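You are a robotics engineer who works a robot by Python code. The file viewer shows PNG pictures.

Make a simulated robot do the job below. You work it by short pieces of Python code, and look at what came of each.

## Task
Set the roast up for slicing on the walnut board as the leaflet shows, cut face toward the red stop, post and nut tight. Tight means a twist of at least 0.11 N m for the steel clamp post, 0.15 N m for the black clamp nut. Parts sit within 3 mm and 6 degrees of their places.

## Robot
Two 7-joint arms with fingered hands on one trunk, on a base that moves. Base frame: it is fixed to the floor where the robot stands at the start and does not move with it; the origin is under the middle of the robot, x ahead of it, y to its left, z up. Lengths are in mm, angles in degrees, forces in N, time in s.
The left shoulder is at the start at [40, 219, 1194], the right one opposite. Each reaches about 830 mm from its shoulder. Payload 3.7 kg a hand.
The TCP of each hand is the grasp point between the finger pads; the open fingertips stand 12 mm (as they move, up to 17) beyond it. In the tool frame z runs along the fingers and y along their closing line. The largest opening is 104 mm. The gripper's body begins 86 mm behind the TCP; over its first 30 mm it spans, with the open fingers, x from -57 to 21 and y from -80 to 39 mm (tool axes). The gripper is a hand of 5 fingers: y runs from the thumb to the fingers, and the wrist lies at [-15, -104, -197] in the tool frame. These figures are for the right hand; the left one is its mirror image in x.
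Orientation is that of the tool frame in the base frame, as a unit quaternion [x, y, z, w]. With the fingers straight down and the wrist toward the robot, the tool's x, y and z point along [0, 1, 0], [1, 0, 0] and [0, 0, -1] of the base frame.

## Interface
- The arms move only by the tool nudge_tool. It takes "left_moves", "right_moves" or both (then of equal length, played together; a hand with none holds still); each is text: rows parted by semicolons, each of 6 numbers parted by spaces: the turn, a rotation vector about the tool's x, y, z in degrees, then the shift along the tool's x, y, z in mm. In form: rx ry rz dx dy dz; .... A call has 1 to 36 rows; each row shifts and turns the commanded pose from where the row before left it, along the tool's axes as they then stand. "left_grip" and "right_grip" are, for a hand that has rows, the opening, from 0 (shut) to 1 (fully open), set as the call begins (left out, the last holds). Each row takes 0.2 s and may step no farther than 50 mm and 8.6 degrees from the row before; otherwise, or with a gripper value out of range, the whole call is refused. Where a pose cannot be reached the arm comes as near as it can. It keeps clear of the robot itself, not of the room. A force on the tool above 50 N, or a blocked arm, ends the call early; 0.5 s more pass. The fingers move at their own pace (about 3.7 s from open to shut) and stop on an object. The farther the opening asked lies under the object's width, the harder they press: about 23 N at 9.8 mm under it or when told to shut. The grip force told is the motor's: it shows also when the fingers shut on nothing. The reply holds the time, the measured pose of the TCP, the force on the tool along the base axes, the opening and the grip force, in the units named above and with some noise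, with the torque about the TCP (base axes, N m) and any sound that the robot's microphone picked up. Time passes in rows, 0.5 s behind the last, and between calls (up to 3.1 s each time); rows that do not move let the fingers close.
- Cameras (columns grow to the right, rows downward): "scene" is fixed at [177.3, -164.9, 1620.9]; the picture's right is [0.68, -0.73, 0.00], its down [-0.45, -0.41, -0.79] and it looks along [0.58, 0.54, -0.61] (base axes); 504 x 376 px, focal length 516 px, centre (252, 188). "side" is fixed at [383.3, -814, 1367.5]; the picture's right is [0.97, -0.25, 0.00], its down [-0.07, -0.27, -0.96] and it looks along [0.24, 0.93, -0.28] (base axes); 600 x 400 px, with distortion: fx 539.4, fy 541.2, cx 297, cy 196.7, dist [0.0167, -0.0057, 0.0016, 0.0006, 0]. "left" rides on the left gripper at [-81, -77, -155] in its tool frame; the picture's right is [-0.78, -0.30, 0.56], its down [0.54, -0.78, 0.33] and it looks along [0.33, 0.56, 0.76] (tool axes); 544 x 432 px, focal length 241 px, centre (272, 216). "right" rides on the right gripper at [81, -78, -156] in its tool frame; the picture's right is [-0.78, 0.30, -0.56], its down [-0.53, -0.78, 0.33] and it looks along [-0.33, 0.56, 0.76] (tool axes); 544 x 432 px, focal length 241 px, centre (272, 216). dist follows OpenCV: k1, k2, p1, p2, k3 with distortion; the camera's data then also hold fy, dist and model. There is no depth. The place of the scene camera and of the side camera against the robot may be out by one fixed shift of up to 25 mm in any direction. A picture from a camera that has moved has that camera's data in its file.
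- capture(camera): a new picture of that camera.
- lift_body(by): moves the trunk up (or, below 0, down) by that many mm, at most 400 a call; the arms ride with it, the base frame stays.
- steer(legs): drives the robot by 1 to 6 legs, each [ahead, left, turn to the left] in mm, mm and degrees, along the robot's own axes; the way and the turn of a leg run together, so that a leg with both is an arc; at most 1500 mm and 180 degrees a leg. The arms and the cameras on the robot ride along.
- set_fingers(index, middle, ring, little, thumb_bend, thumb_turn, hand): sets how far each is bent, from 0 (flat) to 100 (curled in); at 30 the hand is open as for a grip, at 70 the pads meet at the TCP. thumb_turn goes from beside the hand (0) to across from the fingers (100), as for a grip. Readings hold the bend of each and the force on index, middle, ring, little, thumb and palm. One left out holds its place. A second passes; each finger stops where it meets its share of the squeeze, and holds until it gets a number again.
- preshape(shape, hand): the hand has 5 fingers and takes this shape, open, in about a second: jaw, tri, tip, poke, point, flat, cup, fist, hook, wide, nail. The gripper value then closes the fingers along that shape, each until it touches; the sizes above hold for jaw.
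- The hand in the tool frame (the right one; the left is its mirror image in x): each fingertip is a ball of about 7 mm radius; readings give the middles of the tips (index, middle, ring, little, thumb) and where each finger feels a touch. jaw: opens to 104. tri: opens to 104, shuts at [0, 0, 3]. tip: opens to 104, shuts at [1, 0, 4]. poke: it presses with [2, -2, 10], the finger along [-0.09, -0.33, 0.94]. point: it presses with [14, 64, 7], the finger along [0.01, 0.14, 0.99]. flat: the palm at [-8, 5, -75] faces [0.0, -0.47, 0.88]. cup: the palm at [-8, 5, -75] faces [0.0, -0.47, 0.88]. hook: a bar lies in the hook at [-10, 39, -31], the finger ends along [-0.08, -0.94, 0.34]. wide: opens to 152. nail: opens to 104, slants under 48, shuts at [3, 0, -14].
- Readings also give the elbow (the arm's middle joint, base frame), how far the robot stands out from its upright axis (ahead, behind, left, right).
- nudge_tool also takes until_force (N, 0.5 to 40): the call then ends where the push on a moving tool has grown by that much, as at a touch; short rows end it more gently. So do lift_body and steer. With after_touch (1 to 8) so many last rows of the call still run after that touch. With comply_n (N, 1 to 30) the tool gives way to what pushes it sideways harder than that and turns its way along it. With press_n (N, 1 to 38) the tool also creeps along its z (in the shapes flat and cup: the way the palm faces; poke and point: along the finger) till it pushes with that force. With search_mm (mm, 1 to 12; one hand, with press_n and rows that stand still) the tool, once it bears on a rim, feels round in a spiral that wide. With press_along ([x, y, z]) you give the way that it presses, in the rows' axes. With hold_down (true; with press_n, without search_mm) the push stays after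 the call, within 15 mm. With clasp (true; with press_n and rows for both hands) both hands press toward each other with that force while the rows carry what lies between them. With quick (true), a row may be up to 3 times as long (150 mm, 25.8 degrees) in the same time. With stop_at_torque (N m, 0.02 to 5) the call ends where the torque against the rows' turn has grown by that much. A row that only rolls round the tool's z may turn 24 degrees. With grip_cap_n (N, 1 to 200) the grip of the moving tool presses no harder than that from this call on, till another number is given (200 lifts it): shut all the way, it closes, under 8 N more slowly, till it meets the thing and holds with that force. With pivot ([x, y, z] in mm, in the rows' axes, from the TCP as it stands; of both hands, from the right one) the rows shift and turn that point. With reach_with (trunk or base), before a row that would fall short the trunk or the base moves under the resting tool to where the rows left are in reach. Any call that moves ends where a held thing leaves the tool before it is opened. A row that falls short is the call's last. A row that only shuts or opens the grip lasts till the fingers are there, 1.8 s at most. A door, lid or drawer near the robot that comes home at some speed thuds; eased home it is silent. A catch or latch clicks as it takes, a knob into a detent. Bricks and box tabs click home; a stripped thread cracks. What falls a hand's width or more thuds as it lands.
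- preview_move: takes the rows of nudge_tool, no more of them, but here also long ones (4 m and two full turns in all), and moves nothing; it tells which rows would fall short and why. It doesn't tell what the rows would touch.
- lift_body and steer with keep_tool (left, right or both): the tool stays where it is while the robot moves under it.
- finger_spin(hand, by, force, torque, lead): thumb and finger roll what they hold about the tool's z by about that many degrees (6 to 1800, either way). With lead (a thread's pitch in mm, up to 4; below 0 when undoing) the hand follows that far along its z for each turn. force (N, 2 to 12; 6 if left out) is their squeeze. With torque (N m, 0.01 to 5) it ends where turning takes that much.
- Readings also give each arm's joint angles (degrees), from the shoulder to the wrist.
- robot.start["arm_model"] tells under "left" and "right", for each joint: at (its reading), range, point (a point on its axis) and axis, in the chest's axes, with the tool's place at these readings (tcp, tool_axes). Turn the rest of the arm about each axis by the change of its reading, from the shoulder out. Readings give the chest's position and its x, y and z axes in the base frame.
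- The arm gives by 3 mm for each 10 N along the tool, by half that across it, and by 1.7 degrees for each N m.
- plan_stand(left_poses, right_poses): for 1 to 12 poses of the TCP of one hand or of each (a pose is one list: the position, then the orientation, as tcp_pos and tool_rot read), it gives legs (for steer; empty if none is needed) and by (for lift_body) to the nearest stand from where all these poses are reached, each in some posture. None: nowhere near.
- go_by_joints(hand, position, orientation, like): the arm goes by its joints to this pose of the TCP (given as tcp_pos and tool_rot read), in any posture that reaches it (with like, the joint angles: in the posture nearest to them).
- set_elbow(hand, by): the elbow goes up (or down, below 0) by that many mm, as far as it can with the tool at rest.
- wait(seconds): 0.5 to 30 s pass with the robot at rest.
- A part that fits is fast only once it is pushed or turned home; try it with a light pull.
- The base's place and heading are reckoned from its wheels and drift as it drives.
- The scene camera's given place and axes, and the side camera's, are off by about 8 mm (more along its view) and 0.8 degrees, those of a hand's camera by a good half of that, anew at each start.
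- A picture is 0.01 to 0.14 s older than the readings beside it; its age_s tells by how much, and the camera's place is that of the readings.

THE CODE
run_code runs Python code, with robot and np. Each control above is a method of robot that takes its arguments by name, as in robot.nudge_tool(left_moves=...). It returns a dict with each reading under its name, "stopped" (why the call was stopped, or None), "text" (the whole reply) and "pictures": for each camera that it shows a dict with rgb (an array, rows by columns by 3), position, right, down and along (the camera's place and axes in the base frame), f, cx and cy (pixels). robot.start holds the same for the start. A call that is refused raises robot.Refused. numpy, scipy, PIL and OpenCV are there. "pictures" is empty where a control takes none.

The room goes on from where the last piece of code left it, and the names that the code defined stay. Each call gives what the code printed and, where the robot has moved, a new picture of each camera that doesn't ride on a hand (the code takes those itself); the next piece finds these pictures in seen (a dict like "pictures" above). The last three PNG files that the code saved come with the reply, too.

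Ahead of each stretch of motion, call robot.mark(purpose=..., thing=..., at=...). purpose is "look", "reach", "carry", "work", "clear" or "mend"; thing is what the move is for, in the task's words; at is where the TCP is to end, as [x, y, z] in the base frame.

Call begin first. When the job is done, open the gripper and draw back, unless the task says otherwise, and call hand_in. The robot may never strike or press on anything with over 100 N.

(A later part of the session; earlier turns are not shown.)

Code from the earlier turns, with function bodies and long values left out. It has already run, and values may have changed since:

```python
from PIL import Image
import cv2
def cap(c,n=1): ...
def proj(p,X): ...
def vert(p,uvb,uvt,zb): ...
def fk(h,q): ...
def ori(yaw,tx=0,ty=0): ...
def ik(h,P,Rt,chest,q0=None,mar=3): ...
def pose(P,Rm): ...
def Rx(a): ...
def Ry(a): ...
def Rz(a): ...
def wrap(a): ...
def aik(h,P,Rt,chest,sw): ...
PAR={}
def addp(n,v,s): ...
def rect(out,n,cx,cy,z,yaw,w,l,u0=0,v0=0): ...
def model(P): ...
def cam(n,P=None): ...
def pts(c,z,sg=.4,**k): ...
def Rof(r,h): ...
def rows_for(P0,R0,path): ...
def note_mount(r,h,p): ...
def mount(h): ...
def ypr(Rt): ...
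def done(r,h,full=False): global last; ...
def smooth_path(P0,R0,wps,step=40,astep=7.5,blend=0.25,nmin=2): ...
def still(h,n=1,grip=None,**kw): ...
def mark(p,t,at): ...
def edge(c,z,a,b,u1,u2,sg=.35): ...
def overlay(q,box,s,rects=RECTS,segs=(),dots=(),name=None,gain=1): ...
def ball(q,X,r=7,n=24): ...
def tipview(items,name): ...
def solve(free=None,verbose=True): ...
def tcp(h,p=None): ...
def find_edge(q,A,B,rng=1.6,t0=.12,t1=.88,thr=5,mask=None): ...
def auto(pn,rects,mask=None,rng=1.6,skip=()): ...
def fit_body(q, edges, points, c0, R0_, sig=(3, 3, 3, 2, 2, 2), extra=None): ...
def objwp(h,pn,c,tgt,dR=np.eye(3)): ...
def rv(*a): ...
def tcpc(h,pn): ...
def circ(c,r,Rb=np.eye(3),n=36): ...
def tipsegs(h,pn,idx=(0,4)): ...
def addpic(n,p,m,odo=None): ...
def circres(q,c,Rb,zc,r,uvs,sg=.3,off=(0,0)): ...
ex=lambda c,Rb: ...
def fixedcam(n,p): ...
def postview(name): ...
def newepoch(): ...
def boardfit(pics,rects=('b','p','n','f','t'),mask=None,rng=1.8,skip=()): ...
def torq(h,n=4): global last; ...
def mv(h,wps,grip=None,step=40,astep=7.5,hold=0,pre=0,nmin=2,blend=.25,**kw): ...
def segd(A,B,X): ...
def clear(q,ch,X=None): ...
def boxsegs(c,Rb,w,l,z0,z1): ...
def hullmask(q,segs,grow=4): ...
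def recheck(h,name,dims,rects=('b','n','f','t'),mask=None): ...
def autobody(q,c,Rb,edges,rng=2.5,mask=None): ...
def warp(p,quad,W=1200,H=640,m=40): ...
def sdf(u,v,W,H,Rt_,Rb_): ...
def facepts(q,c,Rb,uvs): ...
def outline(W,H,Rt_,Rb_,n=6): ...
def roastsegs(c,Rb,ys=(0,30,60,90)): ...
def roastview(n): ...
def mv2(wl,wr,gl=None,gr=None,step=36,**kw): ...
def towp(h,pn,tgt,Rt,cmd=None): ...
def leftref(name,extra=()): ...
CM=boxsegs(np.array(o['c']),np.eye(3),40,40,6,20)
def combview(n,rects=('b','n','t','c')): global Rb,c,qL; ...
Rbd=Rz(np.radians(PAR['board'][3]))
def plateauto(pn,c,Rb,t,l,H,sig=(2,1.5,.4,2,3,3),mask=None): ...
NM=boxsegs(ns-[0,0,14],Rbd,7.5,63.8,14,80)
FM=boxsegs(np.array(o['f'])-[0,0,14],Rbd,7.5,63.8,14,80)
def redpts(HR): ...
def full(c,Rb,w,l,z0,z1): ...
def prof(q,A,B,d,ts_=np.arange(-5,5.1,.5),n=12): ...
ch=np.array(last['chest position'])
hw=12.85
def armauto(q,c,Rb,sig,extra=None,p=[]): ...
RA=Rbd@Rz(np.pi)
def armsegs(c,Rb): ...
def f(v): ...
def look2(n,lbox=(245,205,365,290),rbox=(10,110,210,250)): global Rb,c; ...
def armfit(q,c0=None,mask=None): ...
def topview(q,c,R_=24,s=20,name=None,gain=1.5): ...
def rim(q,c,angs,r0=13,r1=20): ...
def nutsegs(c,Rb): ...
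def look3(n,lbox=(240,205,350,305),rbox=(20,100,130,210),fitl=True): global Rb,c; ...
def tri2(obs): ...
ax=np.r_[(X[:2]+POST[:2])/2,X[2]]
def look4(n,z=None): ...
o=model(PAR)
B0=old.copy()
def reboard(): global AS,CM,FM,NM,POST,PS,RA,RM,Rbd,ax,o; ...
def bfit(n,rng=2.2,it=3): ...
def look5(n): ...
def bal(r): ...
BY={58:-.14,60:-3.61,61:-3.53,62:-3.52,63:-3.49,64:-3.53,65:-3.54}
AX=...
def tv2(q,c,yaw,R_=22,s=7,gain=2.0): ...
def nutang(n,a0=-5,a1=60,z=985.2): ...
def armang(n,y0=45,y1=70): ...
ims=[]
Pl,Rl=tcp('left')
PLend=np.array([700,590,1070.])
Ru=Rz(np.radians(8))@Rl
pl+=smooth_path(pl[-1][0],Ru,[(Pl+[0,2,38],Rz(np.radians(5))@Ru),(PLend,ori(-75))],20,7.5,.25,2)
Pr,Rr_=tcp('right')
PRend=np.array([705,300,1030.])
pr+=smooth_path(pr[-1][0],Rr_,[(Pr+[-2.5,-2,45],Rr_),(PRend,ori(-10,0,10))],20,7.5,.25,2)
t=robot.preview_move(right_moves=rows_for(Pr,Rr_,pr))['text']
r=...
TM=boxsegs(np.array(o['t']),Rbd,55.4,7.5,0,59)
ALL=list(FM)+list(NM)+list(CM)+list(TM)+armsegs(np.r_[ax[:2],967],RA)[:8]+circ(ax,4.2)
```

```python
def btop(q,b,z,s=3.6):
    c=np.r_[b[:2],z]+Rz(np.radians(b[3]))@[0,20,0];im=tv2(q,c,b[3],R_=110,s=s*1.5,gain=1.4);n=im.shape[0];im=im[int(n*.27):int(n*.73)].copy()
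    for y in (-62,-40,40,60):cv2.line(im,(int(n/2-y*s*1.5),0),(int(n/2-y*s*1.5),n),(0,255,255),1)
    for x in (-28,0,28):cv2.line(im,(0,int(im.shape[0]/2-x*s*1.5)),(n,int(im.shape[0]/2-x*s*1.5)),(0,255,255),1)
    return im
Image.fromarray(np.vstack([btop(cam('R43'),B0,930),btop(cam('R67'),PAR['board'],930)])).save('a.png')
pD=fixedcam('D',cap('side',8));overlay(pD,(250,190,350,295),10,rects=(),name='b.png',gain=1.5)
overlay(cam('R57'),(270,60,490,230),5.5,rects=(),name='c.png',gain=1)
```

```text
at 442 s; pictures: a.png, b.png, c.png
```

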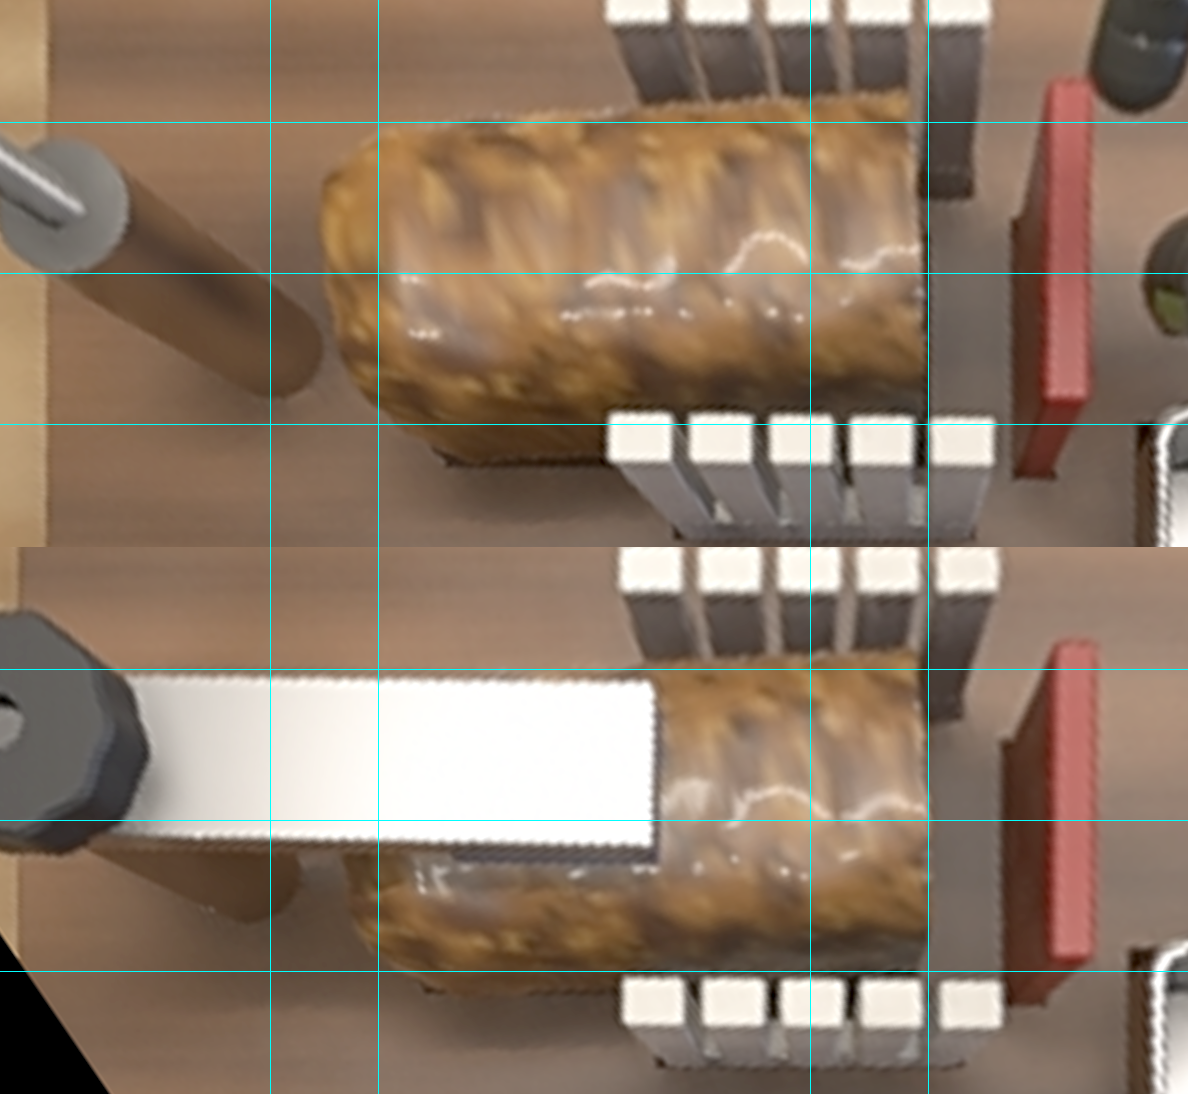

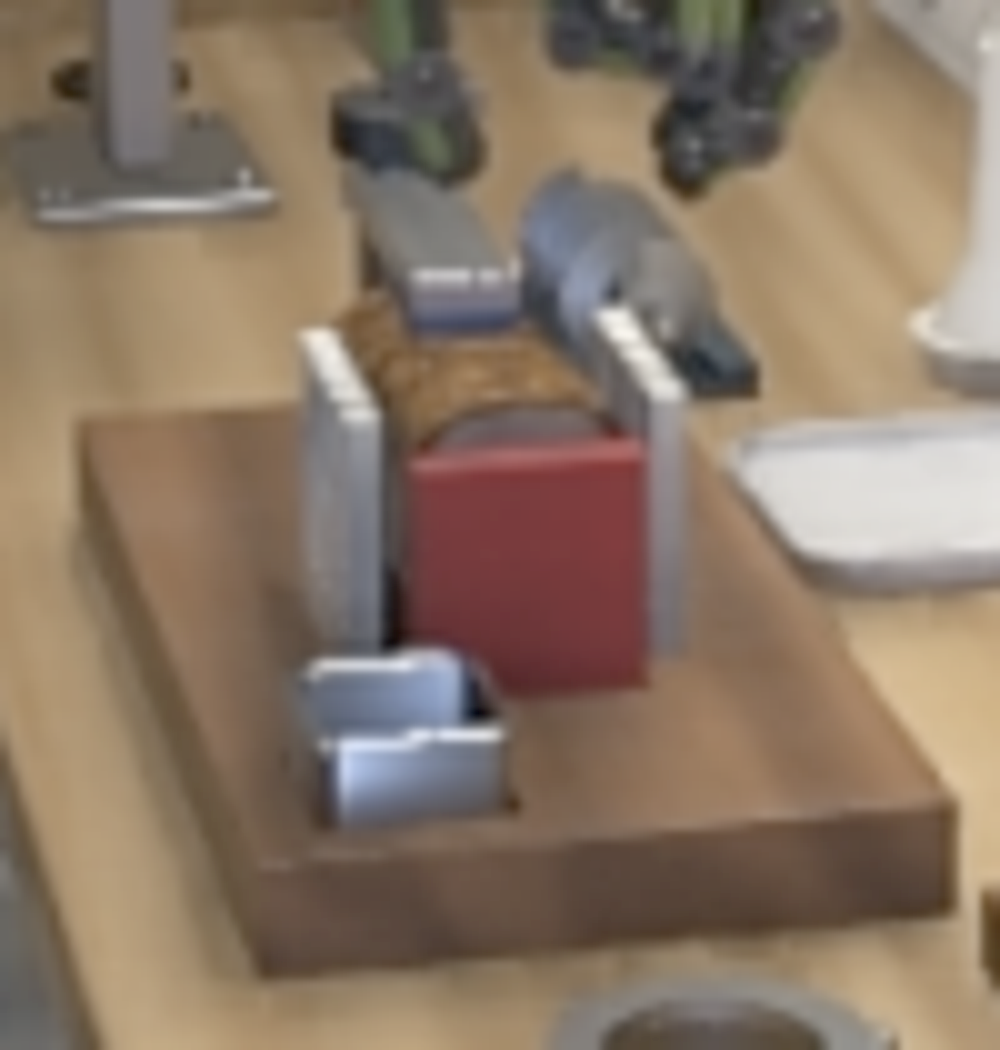

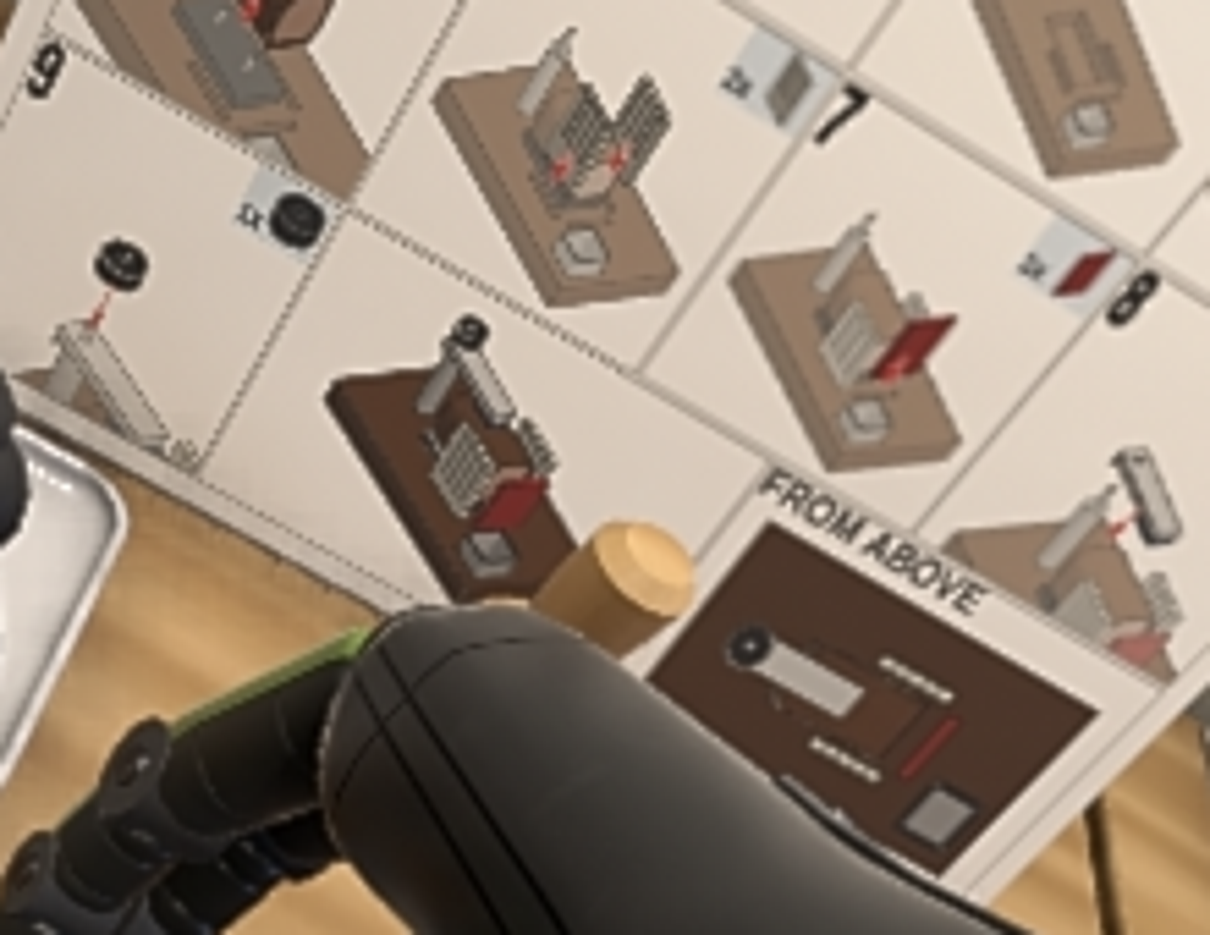

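Request:
hand_in()

```text
Handed in.
```

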